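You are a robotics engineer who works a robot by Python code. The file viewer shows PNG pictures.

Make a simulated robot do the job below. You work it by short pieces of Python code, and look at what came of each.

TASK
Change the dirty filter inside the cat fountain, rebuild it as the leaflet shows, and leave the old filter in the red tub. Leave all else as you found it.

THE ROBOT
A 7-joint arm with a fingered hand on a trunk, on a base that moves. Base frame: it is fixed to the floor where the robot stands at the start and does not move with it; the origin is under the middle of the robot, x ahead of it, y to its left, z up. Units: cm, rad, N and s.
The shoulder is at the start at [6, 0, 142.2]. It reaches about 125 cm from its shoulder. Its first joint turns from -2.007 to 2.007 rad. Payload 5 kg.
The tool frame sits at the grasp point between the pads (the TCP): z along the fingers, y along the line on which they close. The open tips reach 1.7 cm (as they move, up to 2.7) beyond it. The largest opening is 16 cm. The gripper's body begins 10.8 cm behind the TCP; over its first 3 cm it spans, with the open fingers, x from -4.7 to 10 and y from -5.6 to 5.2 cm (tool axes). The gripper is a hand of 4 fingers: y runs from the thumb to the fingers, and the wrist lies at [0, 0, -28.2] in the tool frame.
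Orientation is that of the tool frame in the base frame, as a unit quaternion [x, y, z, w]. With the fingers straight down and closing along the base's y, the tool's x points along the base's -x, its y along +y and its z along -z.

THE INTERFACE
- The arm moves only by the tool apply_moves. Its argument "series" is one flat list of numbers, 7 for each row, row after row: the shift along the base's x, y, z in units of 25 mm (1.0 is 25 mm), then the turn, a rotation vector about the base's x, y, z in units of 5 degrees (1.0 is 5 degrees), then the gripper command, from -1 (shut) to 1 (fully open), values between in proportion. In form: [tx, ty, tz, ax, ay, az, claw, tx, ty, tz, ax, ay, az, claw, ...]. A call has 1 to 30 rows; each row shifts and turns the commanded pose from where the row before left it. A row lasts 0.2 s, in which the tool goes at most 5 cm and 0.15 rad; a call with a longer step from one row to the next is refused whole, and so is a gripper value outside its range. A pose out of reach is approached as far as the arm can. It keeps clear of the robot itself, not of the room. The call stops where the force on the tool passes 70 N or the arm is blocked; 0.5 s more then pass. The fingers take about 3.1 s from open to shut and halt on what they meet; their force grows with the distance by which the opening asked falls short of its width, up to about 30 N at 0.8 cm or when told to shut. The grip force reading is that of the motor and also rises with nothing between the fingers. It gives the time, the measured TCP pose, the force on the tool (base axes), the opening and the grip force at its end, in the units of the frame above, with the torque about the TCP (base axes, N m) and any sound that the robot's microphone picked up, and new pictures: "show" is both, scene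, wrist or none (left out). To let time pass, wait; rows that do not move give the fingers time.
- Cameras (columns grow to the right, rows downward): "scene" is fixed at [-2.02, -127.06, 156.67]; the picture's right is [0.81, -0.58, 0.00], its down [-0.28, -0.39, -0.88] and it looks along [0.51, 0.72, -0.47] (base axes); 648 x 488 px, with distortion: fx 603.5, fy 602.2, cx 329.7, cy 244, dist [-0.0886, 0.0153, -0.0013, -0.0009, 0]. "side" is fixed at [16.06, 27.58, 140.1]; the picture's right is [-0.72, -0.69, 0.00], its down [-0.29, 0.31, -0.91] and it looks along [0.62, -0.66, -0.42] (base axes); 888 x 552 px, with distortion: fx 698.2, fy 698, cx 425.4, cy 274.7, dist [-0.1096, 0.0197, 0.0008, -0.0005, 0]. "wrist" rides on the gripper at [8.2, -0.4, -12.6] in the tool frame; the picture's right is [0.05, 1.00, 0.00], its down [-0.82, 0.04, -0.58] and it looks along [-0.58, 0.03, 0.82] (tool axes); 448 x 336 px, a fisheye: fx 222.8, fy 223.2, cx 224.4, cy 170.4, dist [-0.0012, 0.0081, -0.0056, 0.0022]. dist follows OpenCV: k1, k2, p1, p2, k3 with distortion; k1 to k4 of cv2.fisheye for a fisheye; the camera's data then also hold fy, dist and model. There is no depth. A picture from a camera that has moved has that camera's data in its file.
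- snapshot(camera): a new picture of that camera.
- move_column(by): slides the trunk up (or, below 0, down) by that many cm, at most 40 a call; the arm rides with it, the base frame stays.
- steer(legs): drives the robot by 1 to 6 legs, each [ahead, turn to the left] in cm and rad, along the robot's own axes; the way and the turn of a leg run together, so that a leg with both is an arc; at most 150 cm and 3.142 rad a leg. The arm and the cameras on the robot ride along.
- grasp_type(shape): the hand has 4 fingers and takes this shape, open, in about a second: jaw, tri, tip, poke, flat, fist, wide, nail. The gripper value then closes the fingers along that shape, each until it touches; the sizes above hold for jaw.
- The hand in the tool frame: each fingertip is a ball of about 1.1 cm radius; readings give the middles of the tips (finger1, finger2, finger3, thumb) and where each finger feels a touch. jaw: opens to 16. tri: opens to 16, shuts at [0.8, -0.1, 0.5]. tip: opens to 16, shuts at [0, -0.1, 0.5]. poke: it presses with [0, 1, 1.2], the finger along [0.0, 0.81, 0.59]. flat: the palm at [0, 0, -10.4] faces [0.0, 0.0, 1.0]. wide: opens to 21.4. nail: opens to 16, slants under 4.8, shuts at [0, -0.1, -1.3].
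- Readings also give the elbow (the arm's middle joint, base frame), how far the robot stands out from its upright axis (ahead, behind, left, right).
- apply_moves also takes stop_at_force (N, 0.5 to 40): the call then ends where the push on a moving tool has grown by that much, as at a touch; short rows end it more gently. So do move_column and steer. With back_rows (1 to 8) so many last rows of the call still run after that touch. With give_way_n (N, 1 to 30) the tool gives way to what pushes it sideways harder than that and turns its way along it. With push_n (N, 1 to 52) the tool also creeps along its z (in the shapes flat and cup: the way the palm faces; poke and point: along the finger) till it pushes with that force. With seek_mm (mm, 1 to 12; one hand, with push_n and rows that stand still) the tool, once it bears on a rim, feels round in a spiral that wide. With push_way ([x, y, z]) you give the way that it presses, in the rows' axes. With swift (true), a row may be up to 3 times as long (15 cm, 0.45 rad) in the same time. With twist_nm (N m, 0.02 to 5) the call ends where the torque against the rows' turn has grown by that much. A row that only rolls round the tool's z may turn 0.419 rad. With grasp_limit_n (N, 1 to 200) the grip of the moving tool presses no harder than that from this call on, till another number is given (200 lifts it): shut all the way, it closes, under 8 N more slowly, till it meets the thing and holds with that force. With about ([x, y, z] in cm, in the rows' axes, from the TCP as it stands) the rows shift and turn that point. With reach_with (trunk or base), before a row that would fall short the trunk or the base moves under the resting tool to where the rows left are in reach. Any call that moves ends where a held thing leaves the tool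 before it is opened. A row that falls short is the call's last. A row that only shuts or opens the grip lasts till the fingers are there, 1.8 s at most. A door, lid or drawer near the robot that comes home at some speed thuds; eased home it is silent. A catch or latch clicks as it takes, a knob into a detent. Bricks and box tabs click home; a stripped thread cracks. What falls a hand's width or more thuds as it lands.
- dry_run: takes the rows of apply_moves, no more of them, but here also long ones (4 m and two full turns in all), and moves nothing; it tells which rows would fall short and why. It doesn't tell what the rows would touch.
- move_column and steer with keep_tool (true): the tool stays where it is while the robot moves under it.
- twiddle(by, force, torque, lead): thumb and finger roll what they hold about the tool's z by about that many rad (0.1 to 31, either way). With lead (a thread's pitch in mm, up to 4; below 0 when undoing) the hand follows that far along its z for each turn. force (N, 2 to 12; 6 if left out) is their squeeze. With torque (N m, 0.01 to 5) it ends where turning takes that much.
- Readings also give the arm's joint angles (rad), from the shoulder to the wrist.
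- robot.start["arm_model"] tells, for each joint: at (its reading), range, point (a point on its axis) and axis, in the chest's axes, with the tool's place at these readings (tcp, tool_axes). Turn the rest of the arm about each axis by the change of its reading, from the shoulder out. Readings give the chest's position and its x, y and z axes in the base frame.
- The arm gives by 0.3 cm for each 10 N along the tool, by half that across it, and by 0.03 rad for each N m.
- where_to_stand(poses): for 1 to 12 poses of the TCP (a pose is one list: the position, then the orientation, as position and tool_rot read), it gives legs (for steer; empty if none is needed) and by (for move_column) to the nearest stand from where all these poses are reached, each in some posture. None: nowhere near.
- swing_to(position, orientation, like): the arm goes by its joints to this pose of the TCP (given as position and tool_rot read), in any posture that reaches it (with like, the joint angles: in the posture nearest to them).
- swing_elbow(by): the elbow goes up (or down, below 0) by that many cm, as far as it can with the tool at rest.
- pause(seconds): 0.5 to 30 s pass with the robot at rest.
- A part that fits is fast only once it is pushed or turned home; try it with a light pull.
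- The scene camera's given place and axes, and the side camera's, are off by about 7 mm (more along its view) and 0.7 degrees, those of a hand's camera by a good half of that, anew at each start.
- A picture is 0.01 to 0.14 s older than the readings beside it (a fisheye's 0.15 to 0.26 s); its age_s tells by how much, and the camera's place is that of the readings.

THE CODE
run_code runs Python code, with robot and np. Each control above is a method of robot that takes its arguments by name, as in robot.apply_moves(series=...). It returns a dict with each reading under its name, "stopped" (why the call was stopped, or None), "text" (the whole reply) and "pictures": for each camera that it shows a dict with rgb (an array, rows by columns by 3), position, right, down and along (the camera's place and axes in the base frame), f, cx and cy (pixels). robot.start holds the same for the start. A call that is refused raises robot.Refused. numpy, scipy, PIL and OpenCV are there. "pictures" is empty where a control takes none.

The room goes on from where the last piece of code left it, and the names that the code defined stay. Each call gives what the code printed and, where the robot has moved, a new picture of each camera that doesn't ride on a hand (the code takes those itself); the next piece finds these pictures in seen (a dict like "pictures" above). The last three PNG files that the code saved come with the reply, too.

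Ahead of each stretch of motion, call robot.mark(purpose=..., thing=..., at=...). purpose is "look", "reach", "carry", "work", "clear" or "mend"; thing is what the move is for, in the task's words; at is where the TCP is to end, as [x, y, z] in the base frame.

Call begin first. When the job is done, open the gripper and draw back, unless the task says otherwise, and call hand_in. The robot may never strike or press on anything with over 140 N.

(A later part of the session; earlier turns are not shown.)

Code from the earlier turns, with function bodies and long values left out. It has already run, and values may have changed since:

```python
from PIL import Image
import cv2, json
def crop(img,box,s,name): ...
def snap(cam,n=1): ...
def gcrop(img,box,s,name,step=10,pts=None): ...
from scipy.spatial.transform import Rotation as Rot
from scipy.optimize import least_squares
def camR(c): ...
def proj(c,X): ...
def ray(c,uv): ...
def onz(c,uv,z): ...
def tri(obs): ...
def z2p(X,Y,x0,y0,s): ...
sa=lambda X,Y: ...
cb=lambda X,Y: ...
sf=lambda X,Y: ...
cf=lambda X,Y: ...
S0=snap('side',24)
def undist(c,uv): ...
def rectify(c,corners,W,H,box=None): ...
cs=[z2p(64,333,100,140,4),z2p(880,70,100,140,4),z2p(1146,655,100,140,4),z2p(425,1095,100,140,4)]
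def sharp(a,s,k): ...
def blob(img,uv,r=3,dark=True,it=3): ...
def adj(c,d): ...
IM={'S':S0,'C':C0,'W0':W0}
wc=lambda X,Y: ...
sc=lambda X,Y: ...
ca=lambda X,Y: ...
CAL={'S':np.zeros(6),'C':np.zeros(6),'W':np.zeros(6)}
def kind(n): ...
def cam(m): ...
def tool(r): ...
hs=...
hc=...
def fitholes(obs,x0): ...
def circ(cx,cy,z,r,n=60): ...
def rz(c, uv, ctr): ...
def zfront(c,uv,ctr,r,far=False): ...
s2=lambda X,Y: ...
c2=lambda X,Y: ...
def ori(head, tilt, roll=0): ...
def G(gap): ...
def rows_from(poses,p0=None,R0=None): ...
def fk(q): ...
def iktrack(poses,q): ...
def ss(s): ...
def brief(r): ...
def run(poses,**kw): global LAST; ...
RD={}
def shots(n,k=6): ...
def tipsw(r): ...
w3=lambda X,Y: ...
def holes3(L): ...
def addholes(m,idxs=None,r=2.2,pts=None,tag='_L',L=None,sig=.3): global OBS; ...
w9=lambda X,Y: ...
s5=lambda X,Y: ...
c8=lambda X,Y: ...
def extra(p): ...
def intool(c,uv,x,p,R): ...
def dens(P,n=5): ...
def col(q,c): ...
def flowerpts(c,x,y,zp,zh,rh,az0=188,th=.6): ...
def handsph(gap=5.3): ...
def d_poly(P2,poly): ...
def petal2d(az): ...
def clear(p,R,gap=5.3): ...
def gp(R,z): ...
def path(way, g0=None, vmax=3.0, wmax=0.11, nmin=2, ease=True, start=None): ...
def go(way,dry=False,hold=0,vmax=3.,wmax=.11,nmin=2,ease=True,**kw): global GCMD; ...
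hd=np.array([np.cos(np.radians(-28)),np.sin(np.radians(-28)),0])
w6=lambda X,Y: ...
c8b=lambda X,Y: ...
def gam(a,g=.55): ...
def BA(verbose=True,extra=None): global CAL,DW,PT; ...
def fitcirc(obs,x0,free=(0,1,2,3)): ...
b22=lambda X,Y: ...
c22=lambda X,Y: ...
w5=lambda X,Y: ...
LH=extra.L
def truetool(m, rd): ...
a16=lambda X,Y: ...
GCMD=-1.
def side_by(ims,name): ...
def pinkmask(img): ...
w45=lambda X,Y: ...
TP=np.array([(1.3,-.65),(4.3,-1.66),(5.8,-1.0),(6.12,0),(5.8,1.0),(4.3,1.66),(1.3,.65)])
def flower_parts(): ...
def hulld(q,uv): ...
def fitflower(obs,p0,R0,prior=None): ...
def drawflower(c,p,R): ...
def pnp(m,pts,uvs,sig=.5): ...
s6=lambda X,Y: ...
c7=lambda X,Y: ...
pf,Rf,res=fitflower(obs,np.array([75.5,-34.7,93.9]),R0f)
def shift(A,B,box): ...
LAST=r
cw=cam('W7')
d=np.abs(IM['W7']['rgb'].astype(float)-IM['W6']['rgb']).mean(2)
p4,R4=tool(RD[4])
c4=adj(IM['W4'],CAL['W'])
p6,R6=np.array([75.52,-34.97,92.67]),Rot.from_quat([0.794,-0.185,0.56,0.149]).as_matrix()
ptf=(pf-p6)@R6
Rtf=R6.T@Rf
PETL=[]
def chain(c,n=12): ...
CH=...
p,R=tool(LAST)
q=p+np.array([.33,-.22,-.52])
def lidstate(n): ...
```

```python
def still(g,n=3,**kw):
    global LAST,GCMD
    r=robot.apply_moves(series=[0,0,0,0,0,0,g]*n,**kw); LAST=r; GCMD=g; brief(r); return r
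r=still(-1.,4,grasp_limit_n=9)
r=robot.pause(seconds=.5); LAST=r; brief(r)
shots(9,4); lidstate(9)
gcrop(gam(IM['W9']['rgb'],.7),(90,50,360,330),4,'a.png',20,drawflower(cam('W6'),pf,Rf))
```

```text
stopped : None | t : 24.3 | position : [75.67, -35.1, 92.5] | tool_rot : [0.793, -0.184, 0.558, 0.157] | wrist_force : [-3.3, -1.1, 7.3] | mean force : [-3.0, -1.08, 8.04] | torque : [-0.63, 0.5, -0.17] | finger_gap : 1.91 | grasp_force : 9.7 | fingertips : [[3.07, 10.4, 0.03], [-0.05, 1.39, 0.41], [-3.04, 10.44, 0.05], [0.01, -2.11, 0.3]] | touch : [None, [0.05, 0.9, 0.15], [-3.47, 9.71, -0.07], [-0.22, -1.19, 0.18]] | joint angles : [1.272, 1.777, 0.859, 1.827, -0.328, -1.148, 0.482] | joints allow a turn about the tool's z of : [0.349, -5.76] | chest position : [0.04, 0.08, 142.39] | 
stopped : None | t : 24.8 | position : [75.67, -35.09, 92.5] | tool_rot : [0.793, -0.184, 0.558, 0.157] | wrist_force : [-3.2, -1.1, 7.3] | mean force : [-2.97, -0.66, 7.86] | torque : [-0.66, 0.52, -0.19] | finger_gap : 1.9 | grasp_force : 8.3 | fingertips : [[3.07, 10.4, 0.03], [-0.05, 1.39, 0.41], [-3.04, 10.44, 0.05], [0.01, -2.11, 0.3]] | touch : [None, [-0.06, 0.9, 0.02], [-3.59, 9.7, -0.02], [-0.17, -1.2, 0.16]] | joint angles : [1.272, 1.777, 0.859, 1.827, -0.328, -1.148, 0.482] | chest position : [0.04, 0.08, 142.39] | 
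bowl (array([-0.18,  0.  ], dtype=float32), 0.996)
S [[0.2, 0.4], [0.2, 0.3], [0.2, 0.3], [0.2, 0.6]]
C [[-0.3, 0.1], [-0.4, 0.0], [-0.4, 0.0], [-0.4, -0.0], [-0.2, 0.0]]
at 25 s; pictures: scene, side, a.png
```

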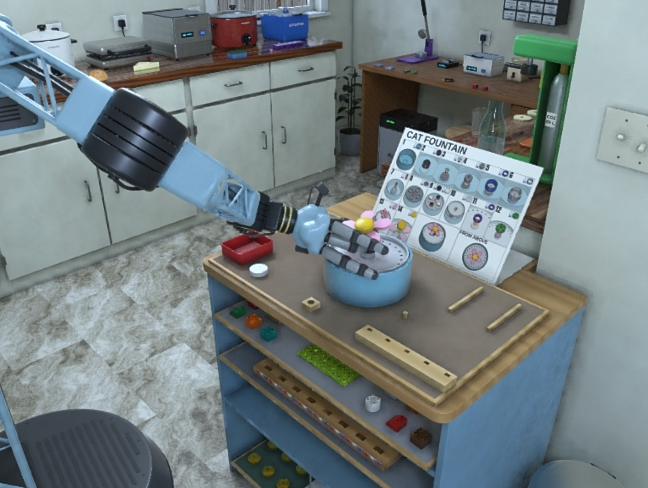

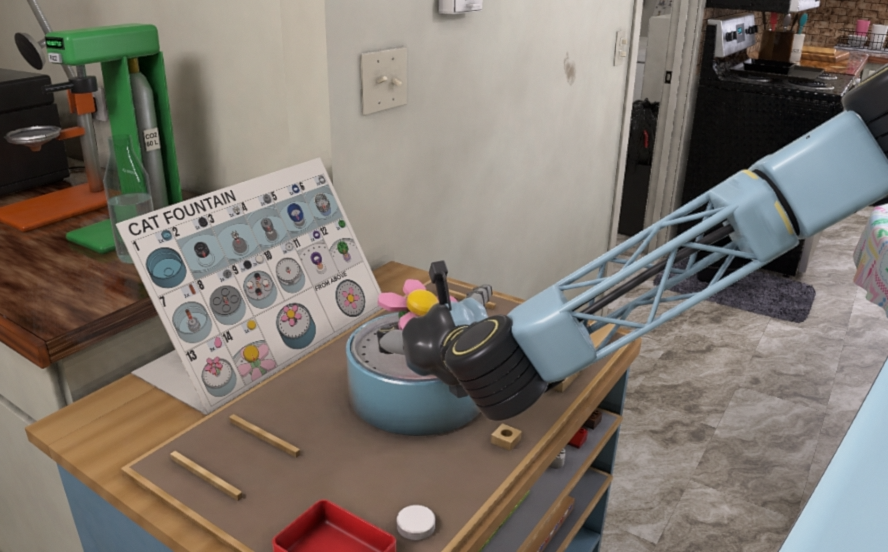

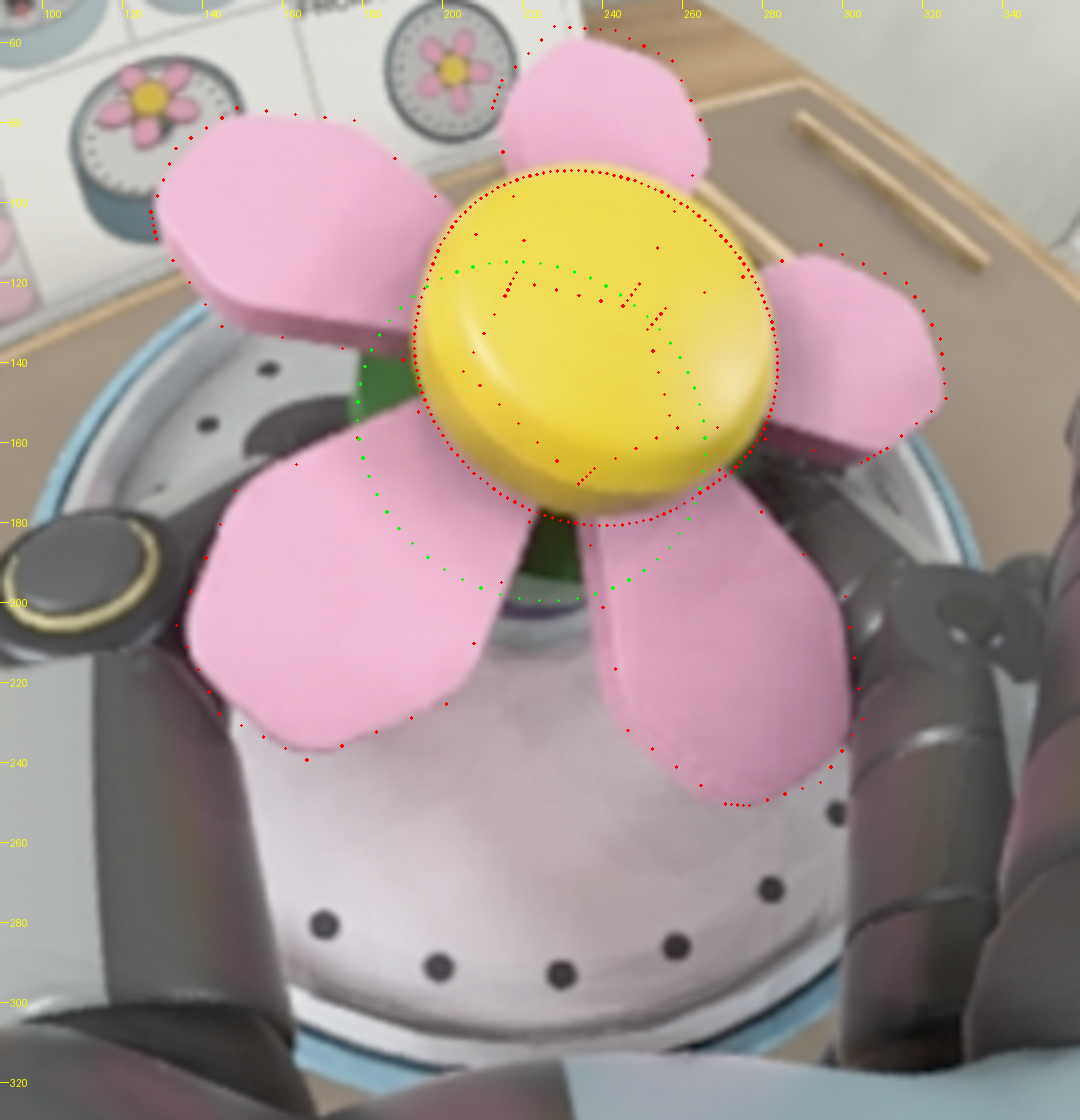

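```python
# leaflet plane from the side camera corners
TL,TR=PT['leafTL'],PT['leafTR']
ex=(TR-TL)/np.linalg.norm(TR-TL); Wd=np.linalg.norm(TR-TL)
cS=cam('S')
def f(x):
    ey=np.cos(x[0])*np.array([0,0,-1.])+np.sin(x[0])*np.cross([0,0,-1.],ex)
    return np.r_[proj(cS,TR+ey*x[1])[0]-cs[2],proj(cS,TL+ey*x[1])[0]-cs[3]]
s=least_squares(f,[.5,29]); print(s.x,s.fun)
ey=np.cos(s.x[0])*np.array([0,0,-1.])+np.sin(s.x[0])*np.cross([0,0,-1.],ex); Hd=s.x[1]
def leafimg(m,box,sc_):
    x0,y0,x1,y1=box; xs,ys=np.meshgrid(np.arange(x0,x1,1/sc_),np.arange(y0,y1,1/sc_))
    X=TL+xs.reshape(-1,1)/1400*Wd*ex+ys.reshape(-1,1)/990*Hd*ey
    uv=proj(cam(m),X).astype(np.float32)
    return cv2.remap(IM[m]['rgb'],uv[:,0].reshape(xs.shape),uv[:,1].reshape(xs.shape),cv2.INTER_LANCZOS4)
def fuse(box,sc_,ms=('S','W3','W4','W6','W7','W8','W9','C')):
    ref=leafimg('S',box,sc_).astype(np.float32); acc=[]
    for m in ms:
        a=leafimg(m,box,sc_).astype(np.float32)
        try:
            Wm=np.eye(2,3,dtype=np.float32); g=lambda z:cv2.GaussianBlur(z.mean(2),(0,0),4*sc_)
            cc,Wm=cv2.findTransformECC(g(ref),g(a),Wm,cv2.MOTION_AFFINE,(3,100,1e-5),None,1)
        except Exception as e: continue
        if cc<.9: continue
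        a=cv2.warpAffine(a,Wm,a.shape[1::-1],flags=cv2.INTER_LINEAR|cv2.WARP_INVERSE_MAP,borderMode=cv2.BORDER_REPLICATE)
        a=a*(ref.mean((0,1))/a.mean((0,1))); acc+= [a]*(3 if m=='S' else 1)
    print(len(acc)); return sharp(np.mean(acc,0),5*sc_,1.8)
Image.fromarray(fuse((930,400,1380,690),3)).save('a.png')
Image.fromarray(fuse((30,400,490,690),3)).save('b.png')
Image.fromarray(fuse((30,690,490,975),3)).save('c.png')
```

```text
[ 0.517 29.863] [-0.298  1.003  0.465 -0.914]
5
8
10
at 25 s; pictures: a.png, b.png, c.png
```

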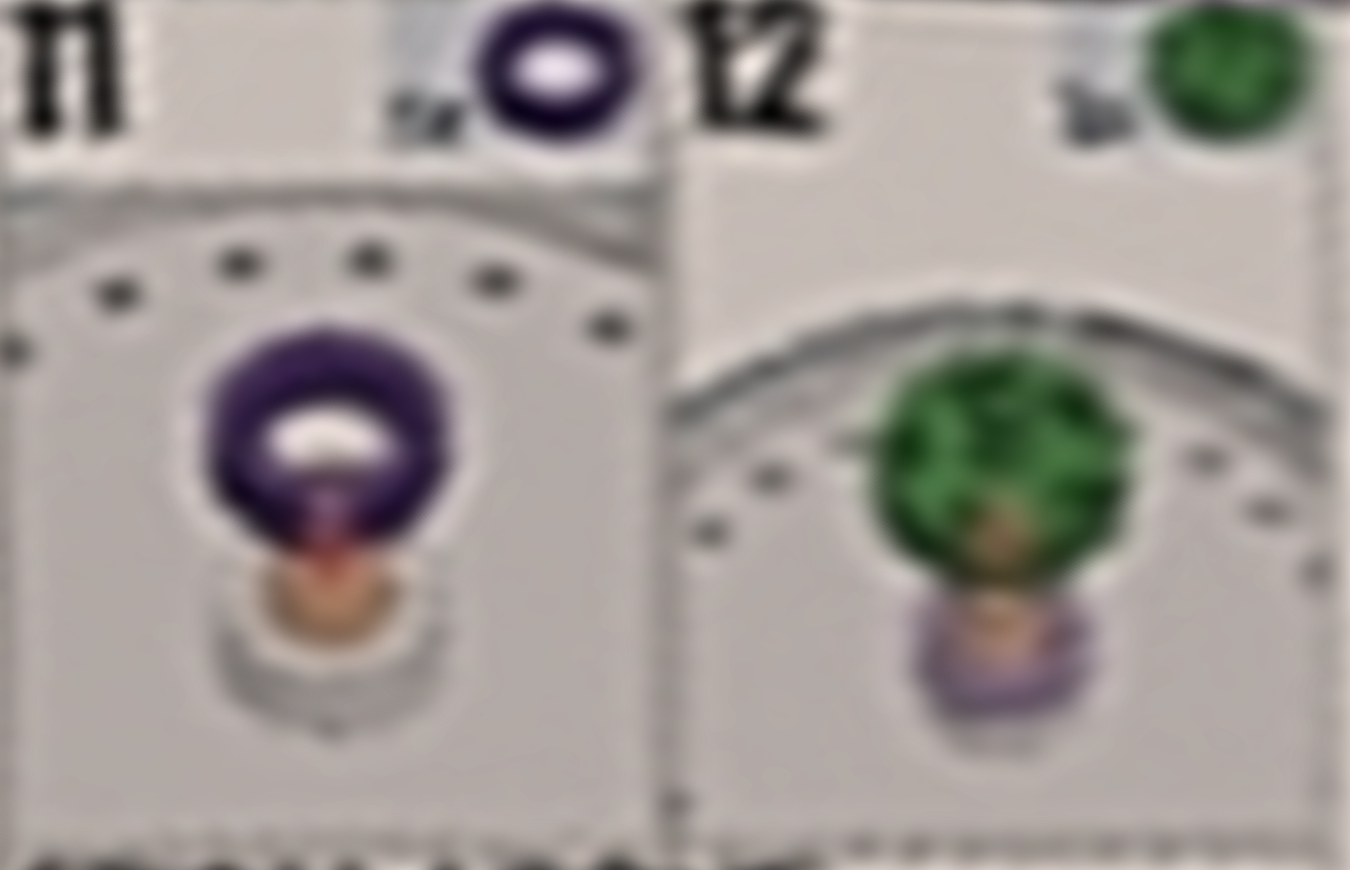

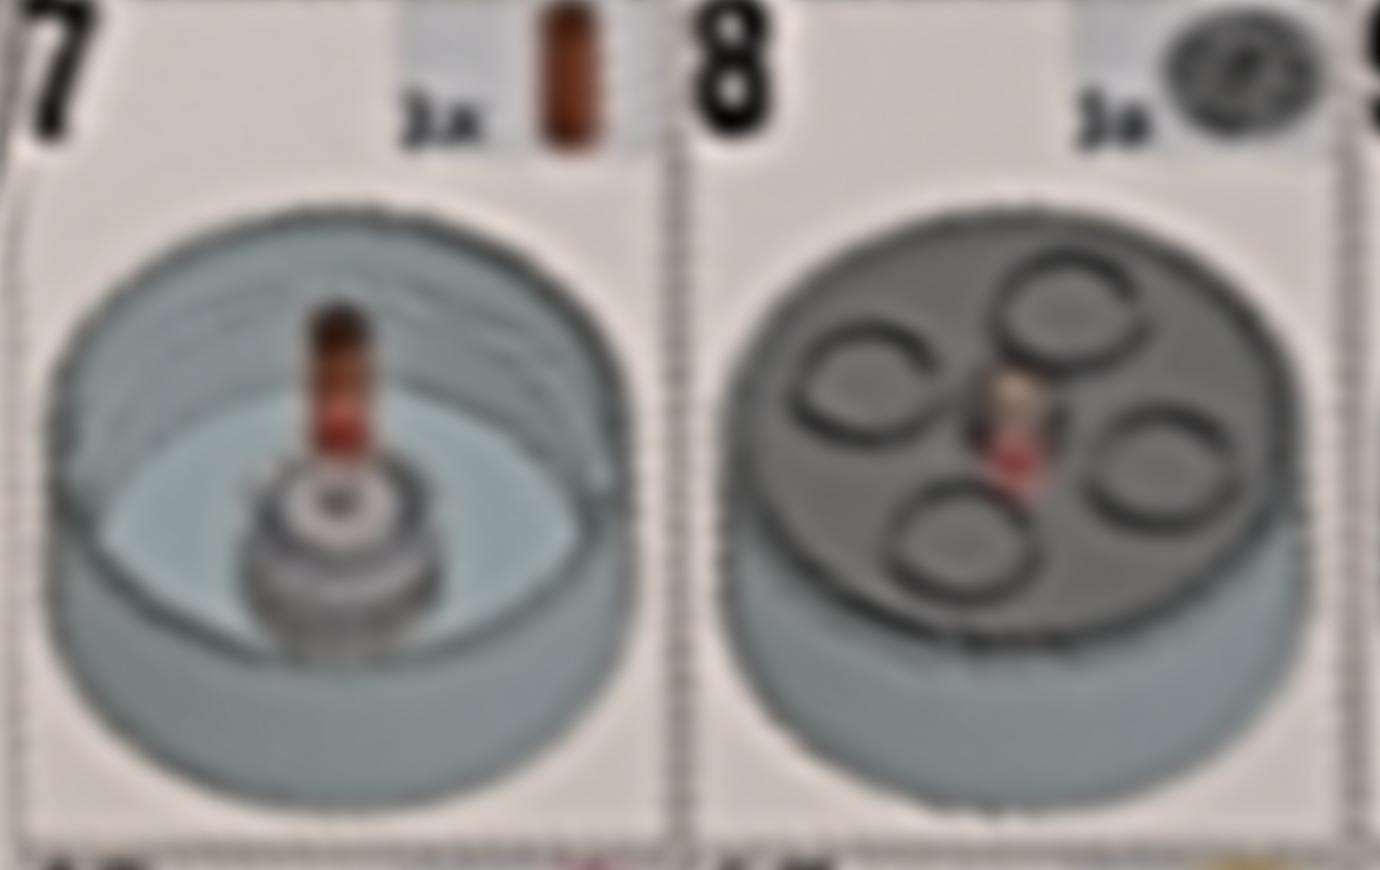

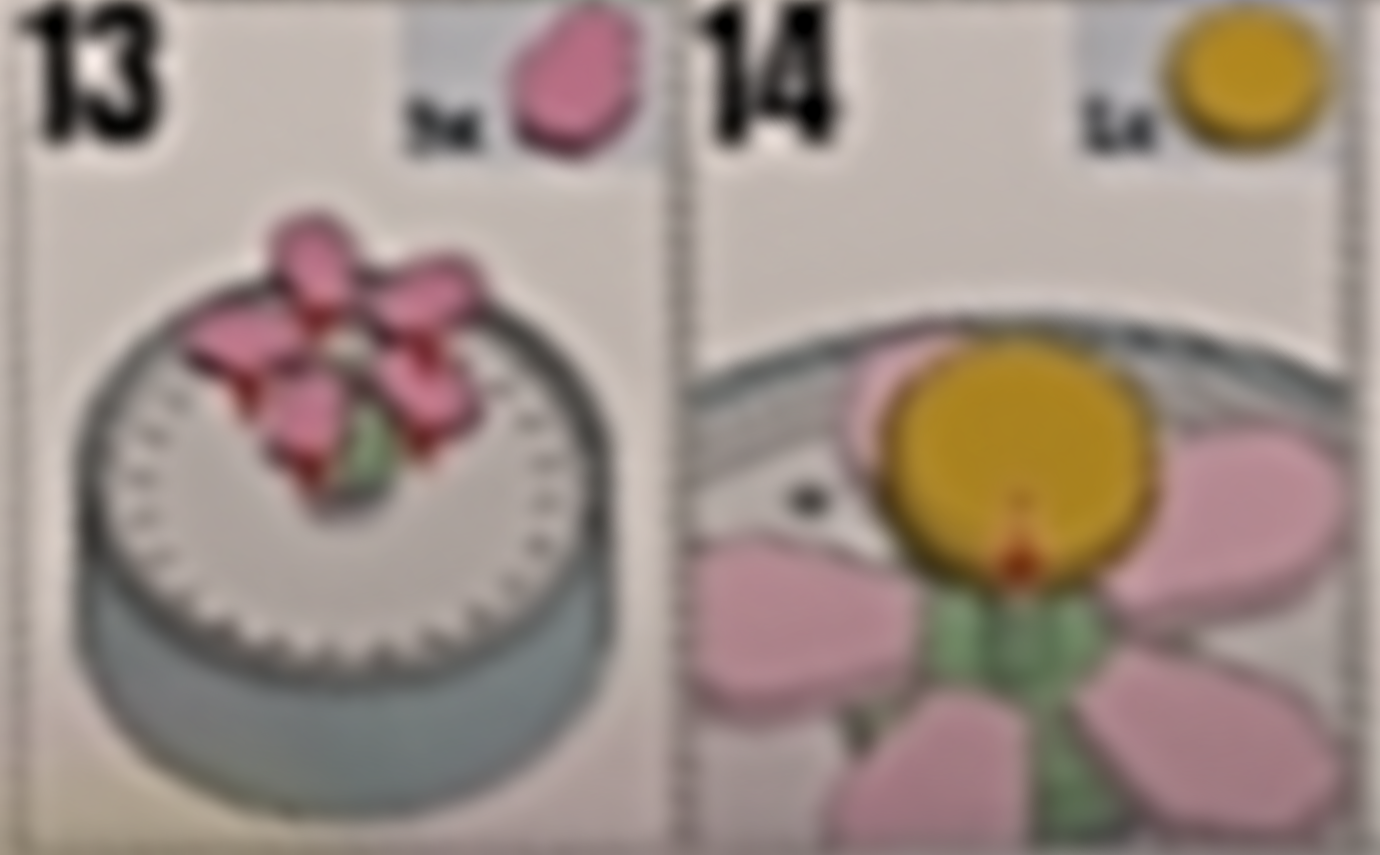

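```python
p,R=tool(LAST)
yax=R[:,1].copy(); yax[2]=0; yax/=np.linalg.norm(yax)   # points to the right of the heading
def rotR(R,pitch,roll): return Rot.from_rotvec(-yax*np.radians(pitch)).as_matrix()@Rot.from_rotvec(-hd*np.radians(roll)).as_matrix()@R
Rn=rotR(R,9,3); print(Rn[:,2],Rn[:,1],(Rn@Rtf)[:,2])
ps=[(p,R,-1.)]*3+[(p+np.array([0,0,.12*s]),rotR(R,9*s,3*s),-1.) for s in np.linspace(0,1,8)[1:]]; ps+=[ps[-1]]*2
print(robot.dry_run(series=rows_from(ps))['text'])
r=run(ps,grasp_limit_n=2)
shots(10,4); lidstate(10)
gcrop(gam(IM['W10']['rgb'],.7),(90,50,360,330),4,'a.png',20,drawflower(cam('W6'),pf,Rf))
side_by([gcrop(gam(IM['C10']['rgb'],.8),(315,195,420,290),7,None,10),gcrop(gam(IM['S10']['rgb'],.8),(340,270,460,390),6,None,10)],'b.png')
```

```text
[ 0.765 -0.441 -0.47 ] [-0.453 -0.887  0.095] [-0.178 -0.042  0.983]
every row is in reach
fingertips at the last pose, as now bent (base frame): [[72.4, -44.8, 95.9], [75.5, -36.4, 92.5], [69.8, -43.8, 90.6], [77.1, -33.3, 92.3]]
stopped : None | t : 27.4 | position : [75.94, -34.94, 92.63] | tool_rot : [0.834, -0.185, 0.497, 0.15] | wrist_force : [0.9, 0.7, 1.4] | mean force : [0.21, 0.39, 2.06] | torque : [0.07, -0.02, 0.01] | finger_gap : 1.66 | grasp_force : 2.3 | fingertips : [[3.0, 11.5, -0.7], [-0.01, 1.5, 0.58], [-2.98, 11.47, -0.62], [0.01, -2.2, 0.32]] | touch : [None, [0.33, 1.63, -0.29], None, [-0.72, -1.87, 0.61]] | joint angles : [1.243, 1.696, 0.874, 1.85, -0.101, -1.08, 0.403] | joints allow a turn about the tool's z of : [0.524, -5.76] | chest position : [0.1, 0.07, 142.39] | 
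  err to goal [0.27 0.15 0.01] [ 1.149 -1.337 -0.224]
bowl (array([-0.09,  0.05], dtype=float32), 0.999)
S [[-0.4, 0.1], [-0.4, 0.0], [-0.5, 0.0], [-0.4, -0.0]]
C [[0.3, -1.0], [-0.1, -0.2], [0.1, -0.0], [-0.0, -0.0], [0.1, -0.1]]
at 27 s; pictures: scene, side, a.png, b.png
```

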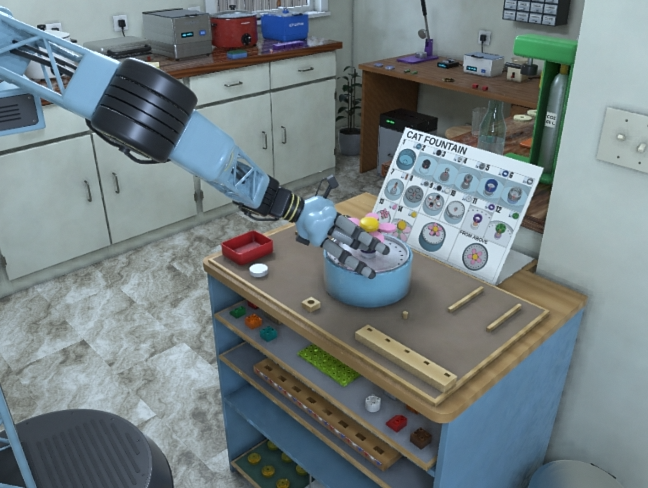

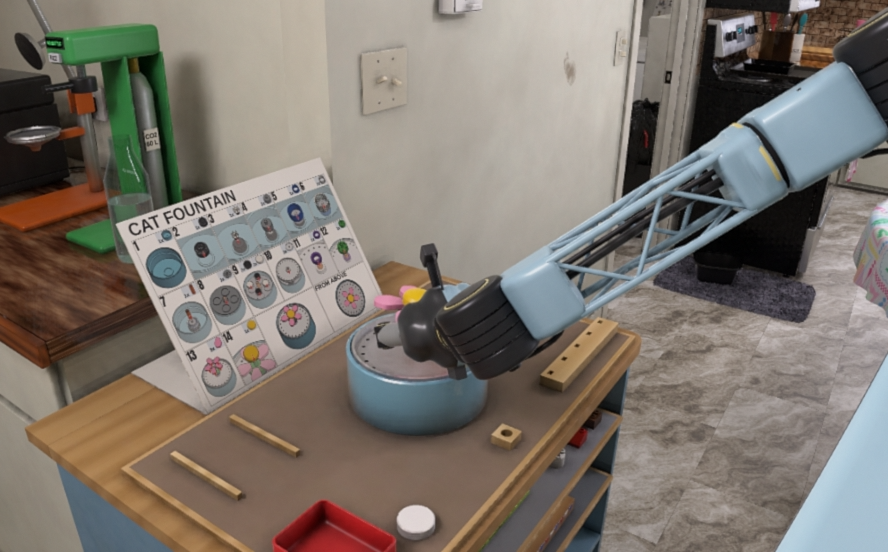

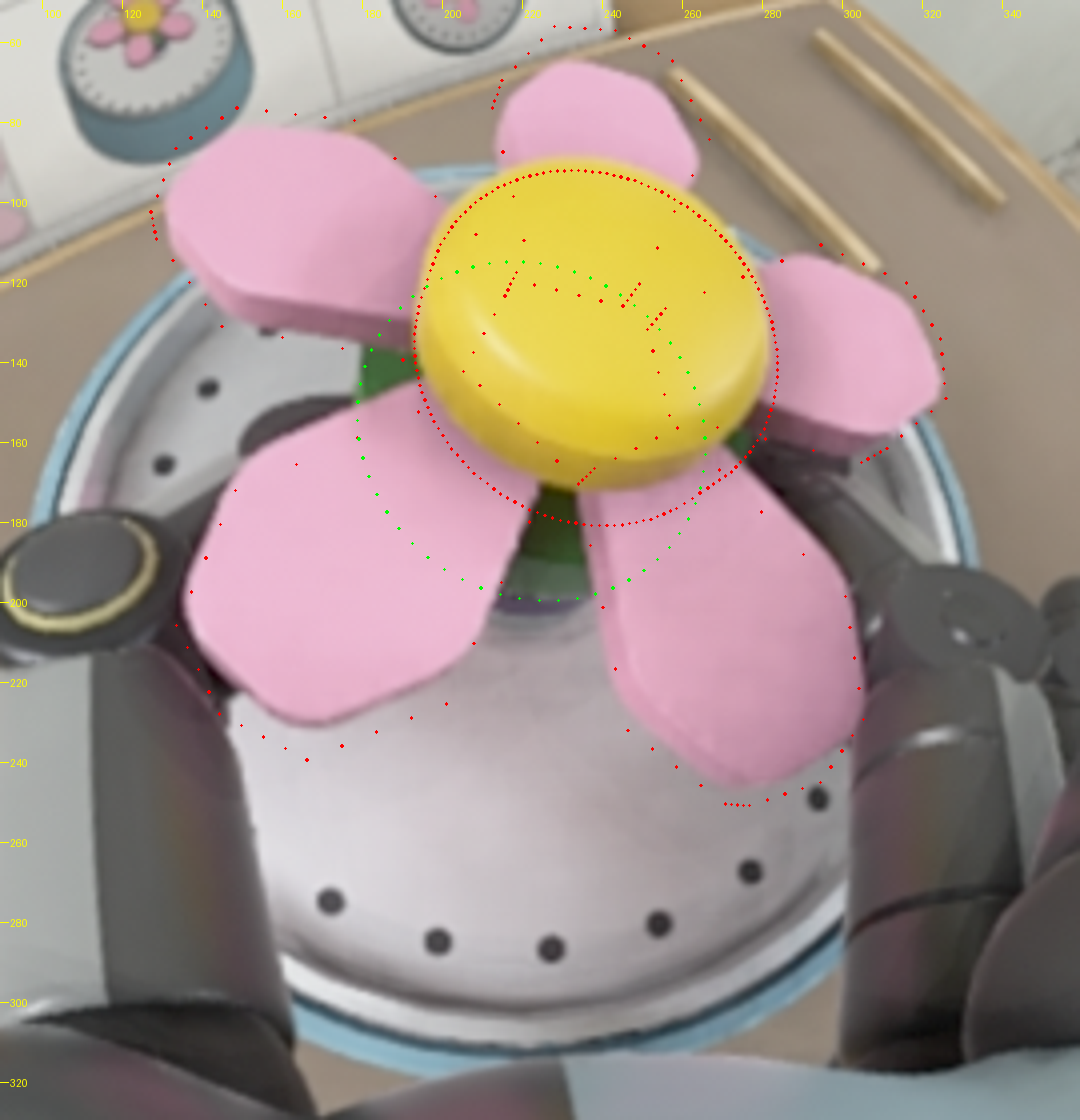

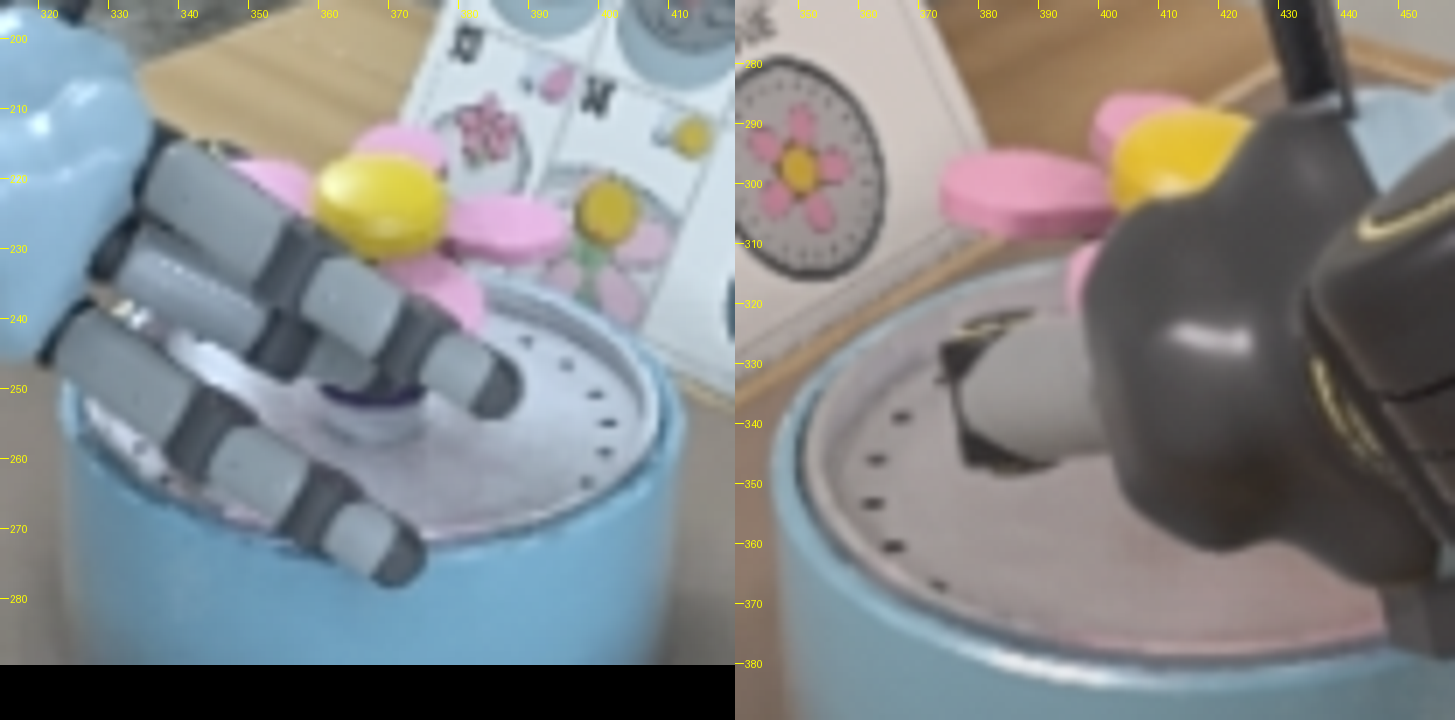

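```python
w4=lambda X,Y:z2p(X,Y,90,50,4); c7b=lambda X,Y:z2p(X,Y,315,195,7); s6b=lambda X,Y:z2p(X-735,Y,340,270,6)
ids=[('railR_f',w4(997,197)),('railR_b',w4(823,35)),('railR2_b',w4(675,75))]
hp=[blob(IM['W10']['rgb'],w4(*q),5) for q in [(208,388),(164,465),(331,901),(438,941),(551,948),(659,923),(750,871),(818,798)]]
H3=holes3(LH); q=proj(cam('W10'),H3); hi=[int(np.argmin(np.linalg.norm(q-u,axis=1))) for u in hp]
print(pnp('W10',np.r_[H3[hi],[PT[n] for n,_ in ids]],np.r_[hp,[u for _,u in ids]]))
pt,Rt=truetool('W10',RD[10]); print(pt)
obs=[(cam('W10'),[w4(*q) for q in [(166,205),(195,152),(255,128),(360,134),(425,185),(200,280),(240,320),(380,338),(497,130),(520,82),(580,60),(655,85),(698,150),(810,253),(905,300),(942,378),(895,440),(855,455),(380,395),(240,455),(186,590),(225,670),(310,725),(450,670),(510,560),(595,580),(630,695),(735,787),(800,772),(863,700),(850,595),(780,510)]],'p'),
(cam('W10'),[w4(*q) for q in [(416,320),(465,205),(580,156),(720,215),(770,335),(715,450),(600,491),(470,440)]],'c'),
(cam('S'),[s6b(*q) for q in [(939,190),(960,160),(1020,150),(1080,158),(1020,236),(960,222),(1094,125),(1110,97),(1160,93),(1066,275)]],'p'),
(cam('S'),[s6b(*q) for q in [(1112,175),(1135,130),(1190,109),(1240,116)]],'c'),
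(cam('C'),[c7b(*q) for q in [(355,145),(385,124),(430,130),(447,160),(500,195),(555,205),(569,235),(520,264),(470,257),(484,310),(465,275),(250,158),(295,172)]],'p'),
(cam('C'),[c7b(*q) for q in [(314,200),(335,165),(385,152),(430,172),(449,210),(425,250),(385,261)]],'c')]
pf2,Rf2,res=fitflower(obs,np.array([75.7,-34.7,94.1]),Rot.from_euler('z',188,degrees=True).as_matrix())
print(pf2,pf2-[75.79,-34.73,92.45],Rf2[:,2],np.degrees(np.arccos(Rf2[2,2])),np.round(res,1))
print('axis at the pipe top',pf2-Rf2[:,2]*(pf2[2]-92.45)/Rf2[2,2])
gcrop(IM['W10']['rgb'],(100,50,350,270),5,'a.png',20,drawflower(cam('W10'),pf2,Rf2))
print(pt+np.array(RD[10]['fingertips'])@Rt.T)
```

```text
(array([-0.078,  0.016,  0.136, -0.   ,  0.   ,  0.005]), np.float64(0.8268606093336075))
[ 76.004 -34.907  92.492]
[ 75.881 -34.564  93.864] [0.091 0.166 1.414] [-0.084 -0.099  0.992] 7.464520210958734 [ 1.2  0.3 -1.9 -0.5  0.2  1.5  1.  -1.4 -0.6  0.8 -0.3 -0.3  0.  -0.4 -0.2  0.6  1.9  0.2  2.   0.2 -1.2 -2.1  0.3  1.4  2.8  2.4  0.2  0.3  0.5 -2.3 -1.2
 -0.3  0.7 -0.3  3.3  3.9 -0.  -0.7 -1.4  0.3  0.2 -0.9 -0.1  1.1 -0.1  0.5 -0.2 -0.3 -0.  -0.3  0.1  0.6  1.7  1.6 -0.1  0.1 -0.2 -0.8 -0.6 -0.3  0.5  0.
 -0.1 -0.4 -0.3  0.1 -0.7 -0.6  0.4  0.9  0.3  0.2 -0.2  0.1]
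axis at the pipe top [ 76.001 -34.423  92.45 ]
[[ 71.456 -45.262  96.211]
 [ 75.755 -36.486  92.313]
 [ 68.928 -44.295  90.878]
 [ 77.272 -33.103  92.212]]
at 27 s; pictures: a.png
```

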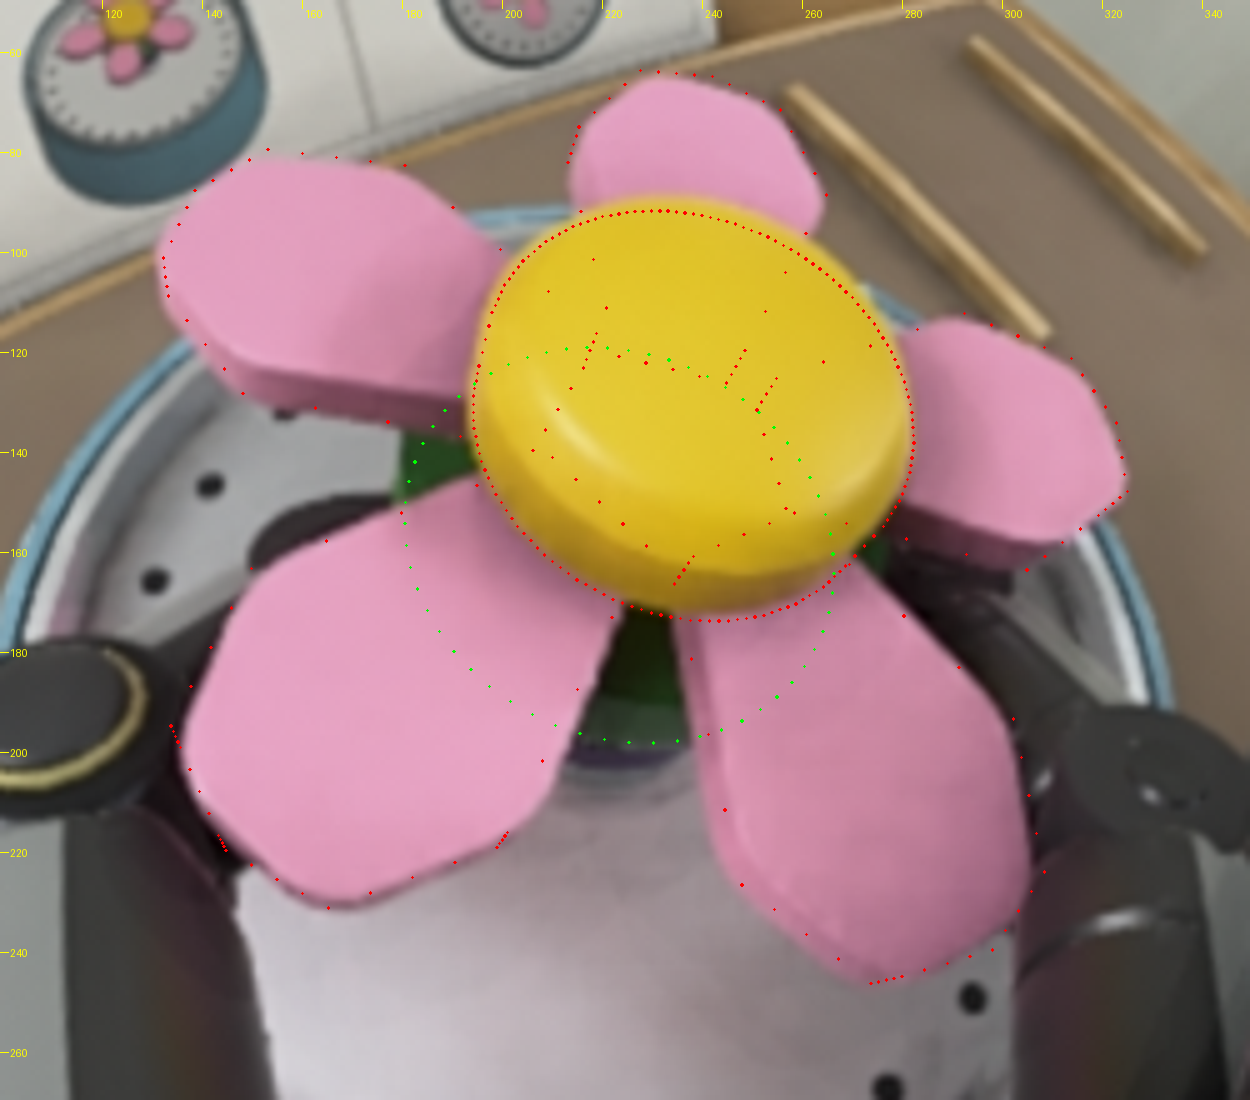

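```python
p,R=tool(LAST)
ps=[(p,R,G(g)) for g in (2.1,2.45,2.8,3.15,3.5,3.5,3.5)]
r=run(ps); GCMD=G(3.5)
shots(11,4); lidstate(11)
gcrop(gam(IM['W11']['rgb'],.7),(90,50,360,330),4,'a.png',20,drawflower(cam('W10'),pf2,Rf2))
side_by([gcrop(gam(IM['C11']['rgb'],.8),(315,195,420,290),7,None,10),gcrop(gam(IM['S11']['rgb'],.8),(340,270,460,390),6,None,10)],'b.png')
Rz188=Rot.from_euler('z',188,degrees=True).as_matrix()
gcrop(IM['W4']['rgb'],(120,60,340,240),5,'c.png',20,drawflower(cam('W4'),np.array([75.786,-34.731,92.45]),Rz188))
```

```text
stopped : None | t : 29.5 | position : [75.94, -34.97, 92.58] | tool_rot : [0.835, -0.185, 0.496, 0.15] | wrist_force : [-0.3, 0.1, 0.1] | mean force : [0.14, -0.02, 1.11] | torque : [0.02, 0.0, 0.01] | finger_gap : 3.77 | grasp_force : 0.1 | fingertips : [[2.92, 12.36, -1.41], [-0.02, 2.78, 0.59], [-2.99, 12.38, -1.54], [-0.02, -3.25, 0.32]] | joint angles : [1.241, 1.695, 0.874, 1.85, -0.101, -1.08, 0.401] | joints allow a turn about the tool's z of : [0.524, -5.76] | chest position : [0.11, 0.06, 142.39] | 
  err to goal [ 0.   -0.03 -0.05] [0.038 0.153 0.004]
bowl (array([-0.06,  0.04], dtype=float32), 0.998)
S [[-0.2, 1.2], [-0.7, 0.4], [-0.9, -0.0], [-1.1, -0.8]]
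C [[3.0, -2.6], [1.8, 1.6], [-3.0, 2.1], [0.2, 1.7], [0.2, 1.4]]
at 30 s; pictures: scene, side, a.png, b.png, c.png
```

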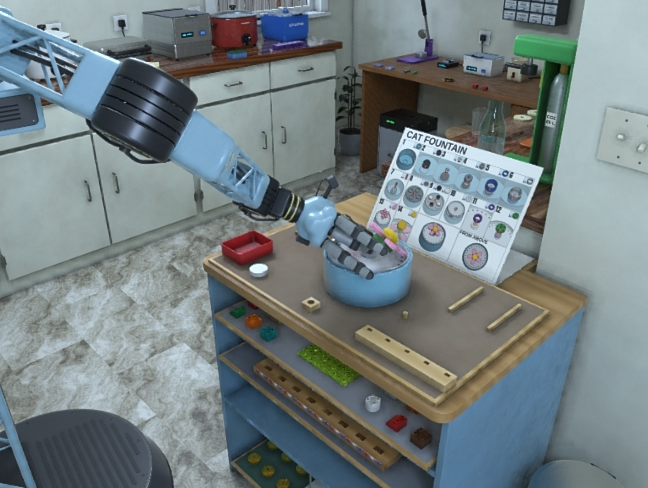

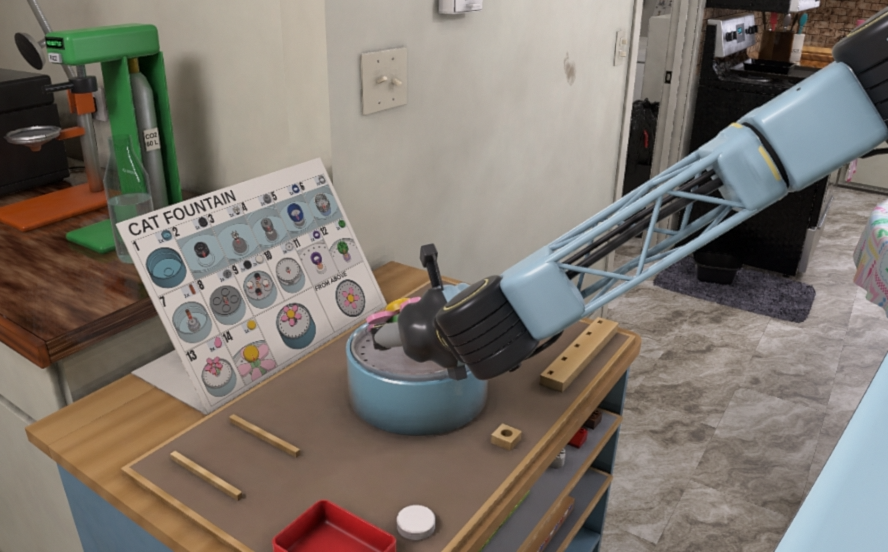

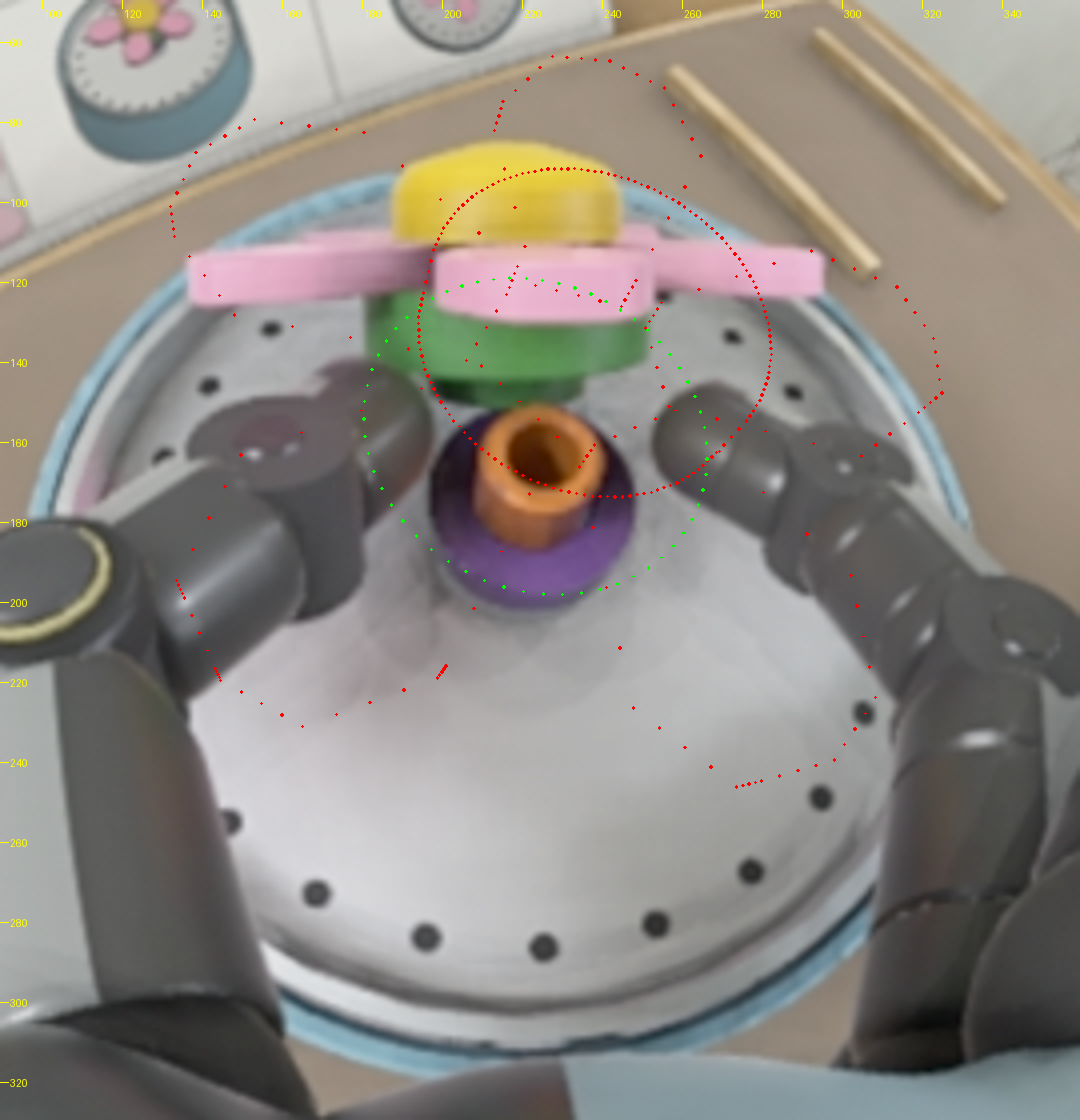

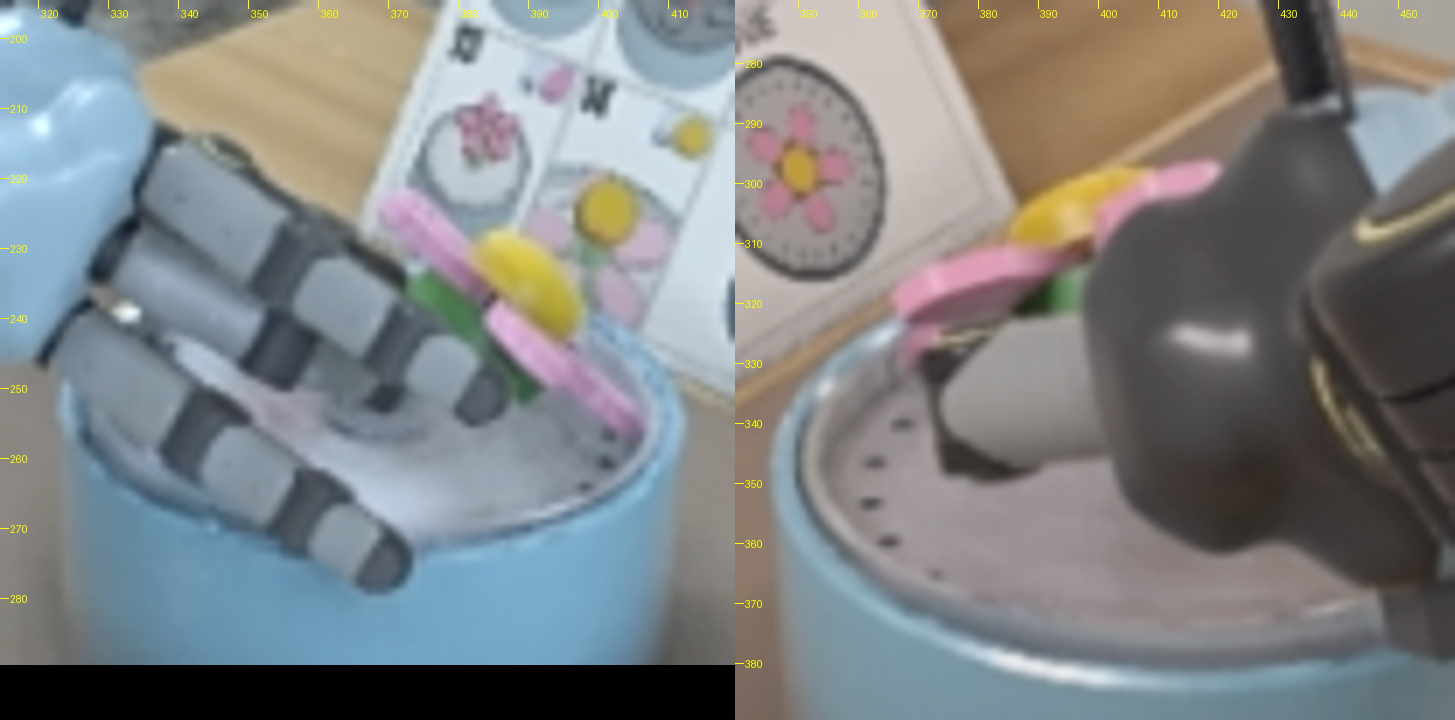

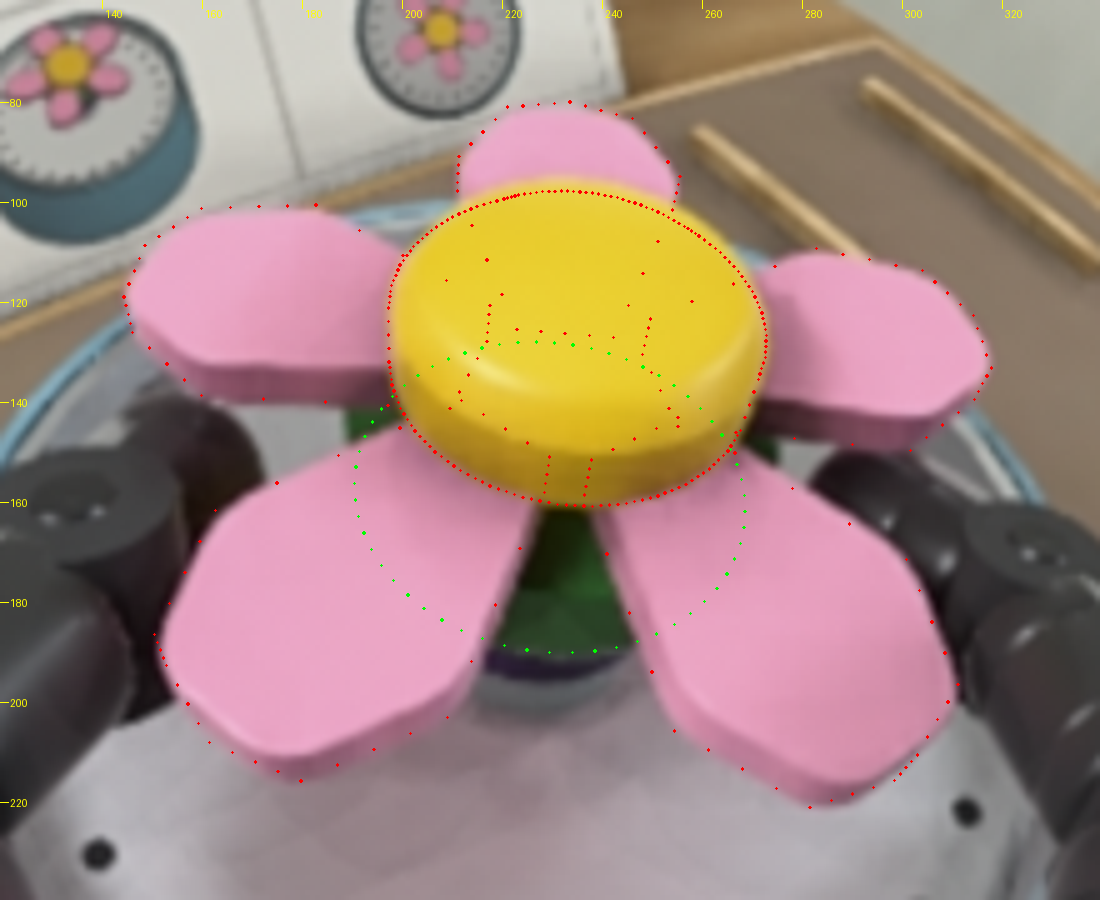

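```python
r=robot.pause(seconds=1); LAST=r; brief(r)
shots(12,6); lidstate(12)
gcrop(gam(IM['W12']['rgb'],.7),(110,60,330,230),6,'a.png',10)
side_by([gcrop(gam(IM['C12']['rgb'],.8),(315,195,420,290),7,None,10),gcrop(gam(IM['S12']['rgb'],.8),(340,270,460,390),6,None,10)],'b.png')
```

```text
stopped : None | t : 30.5 | position : [75.87, -35.07, 92.49] | tool_rot : [0.835, -0.185, 0.496, 0.15] | wrist_force : [0.3, 0.6, -0.9] | mean force : [-0.03, 0.26, 0.33] | torque : [0.02, -0.02, 0.01] | finger_gap : 3.64 | grasp_force : 0.0 | fingertips : [[3.04, 12.4, -1.51], [-0.02, 2.78, 0.59], [-2.99, 12.38, -1.54], [-0.02, -3.13, 0.44]] | joint angles : [1.241, 1.696, 0.874, 1.85, -0.101, -1.08, 0.401] | chest position : [0.11, 0.06, 142.39] | 
bowl (array([-0.07,  0.04], dtype=float32), 0.998)
S [[-0.1, 0.8], [-0.6, 0.3], [-0.9, -0.3], [-1.1, -1.1]]
C [[3.1, -2.4], [1.1, 2.2], [-3.4, 1.4], [0.2, 1.7], [0.2, 1.7]]
at 31 s; pictures: scene, side, a.png, b.png
```

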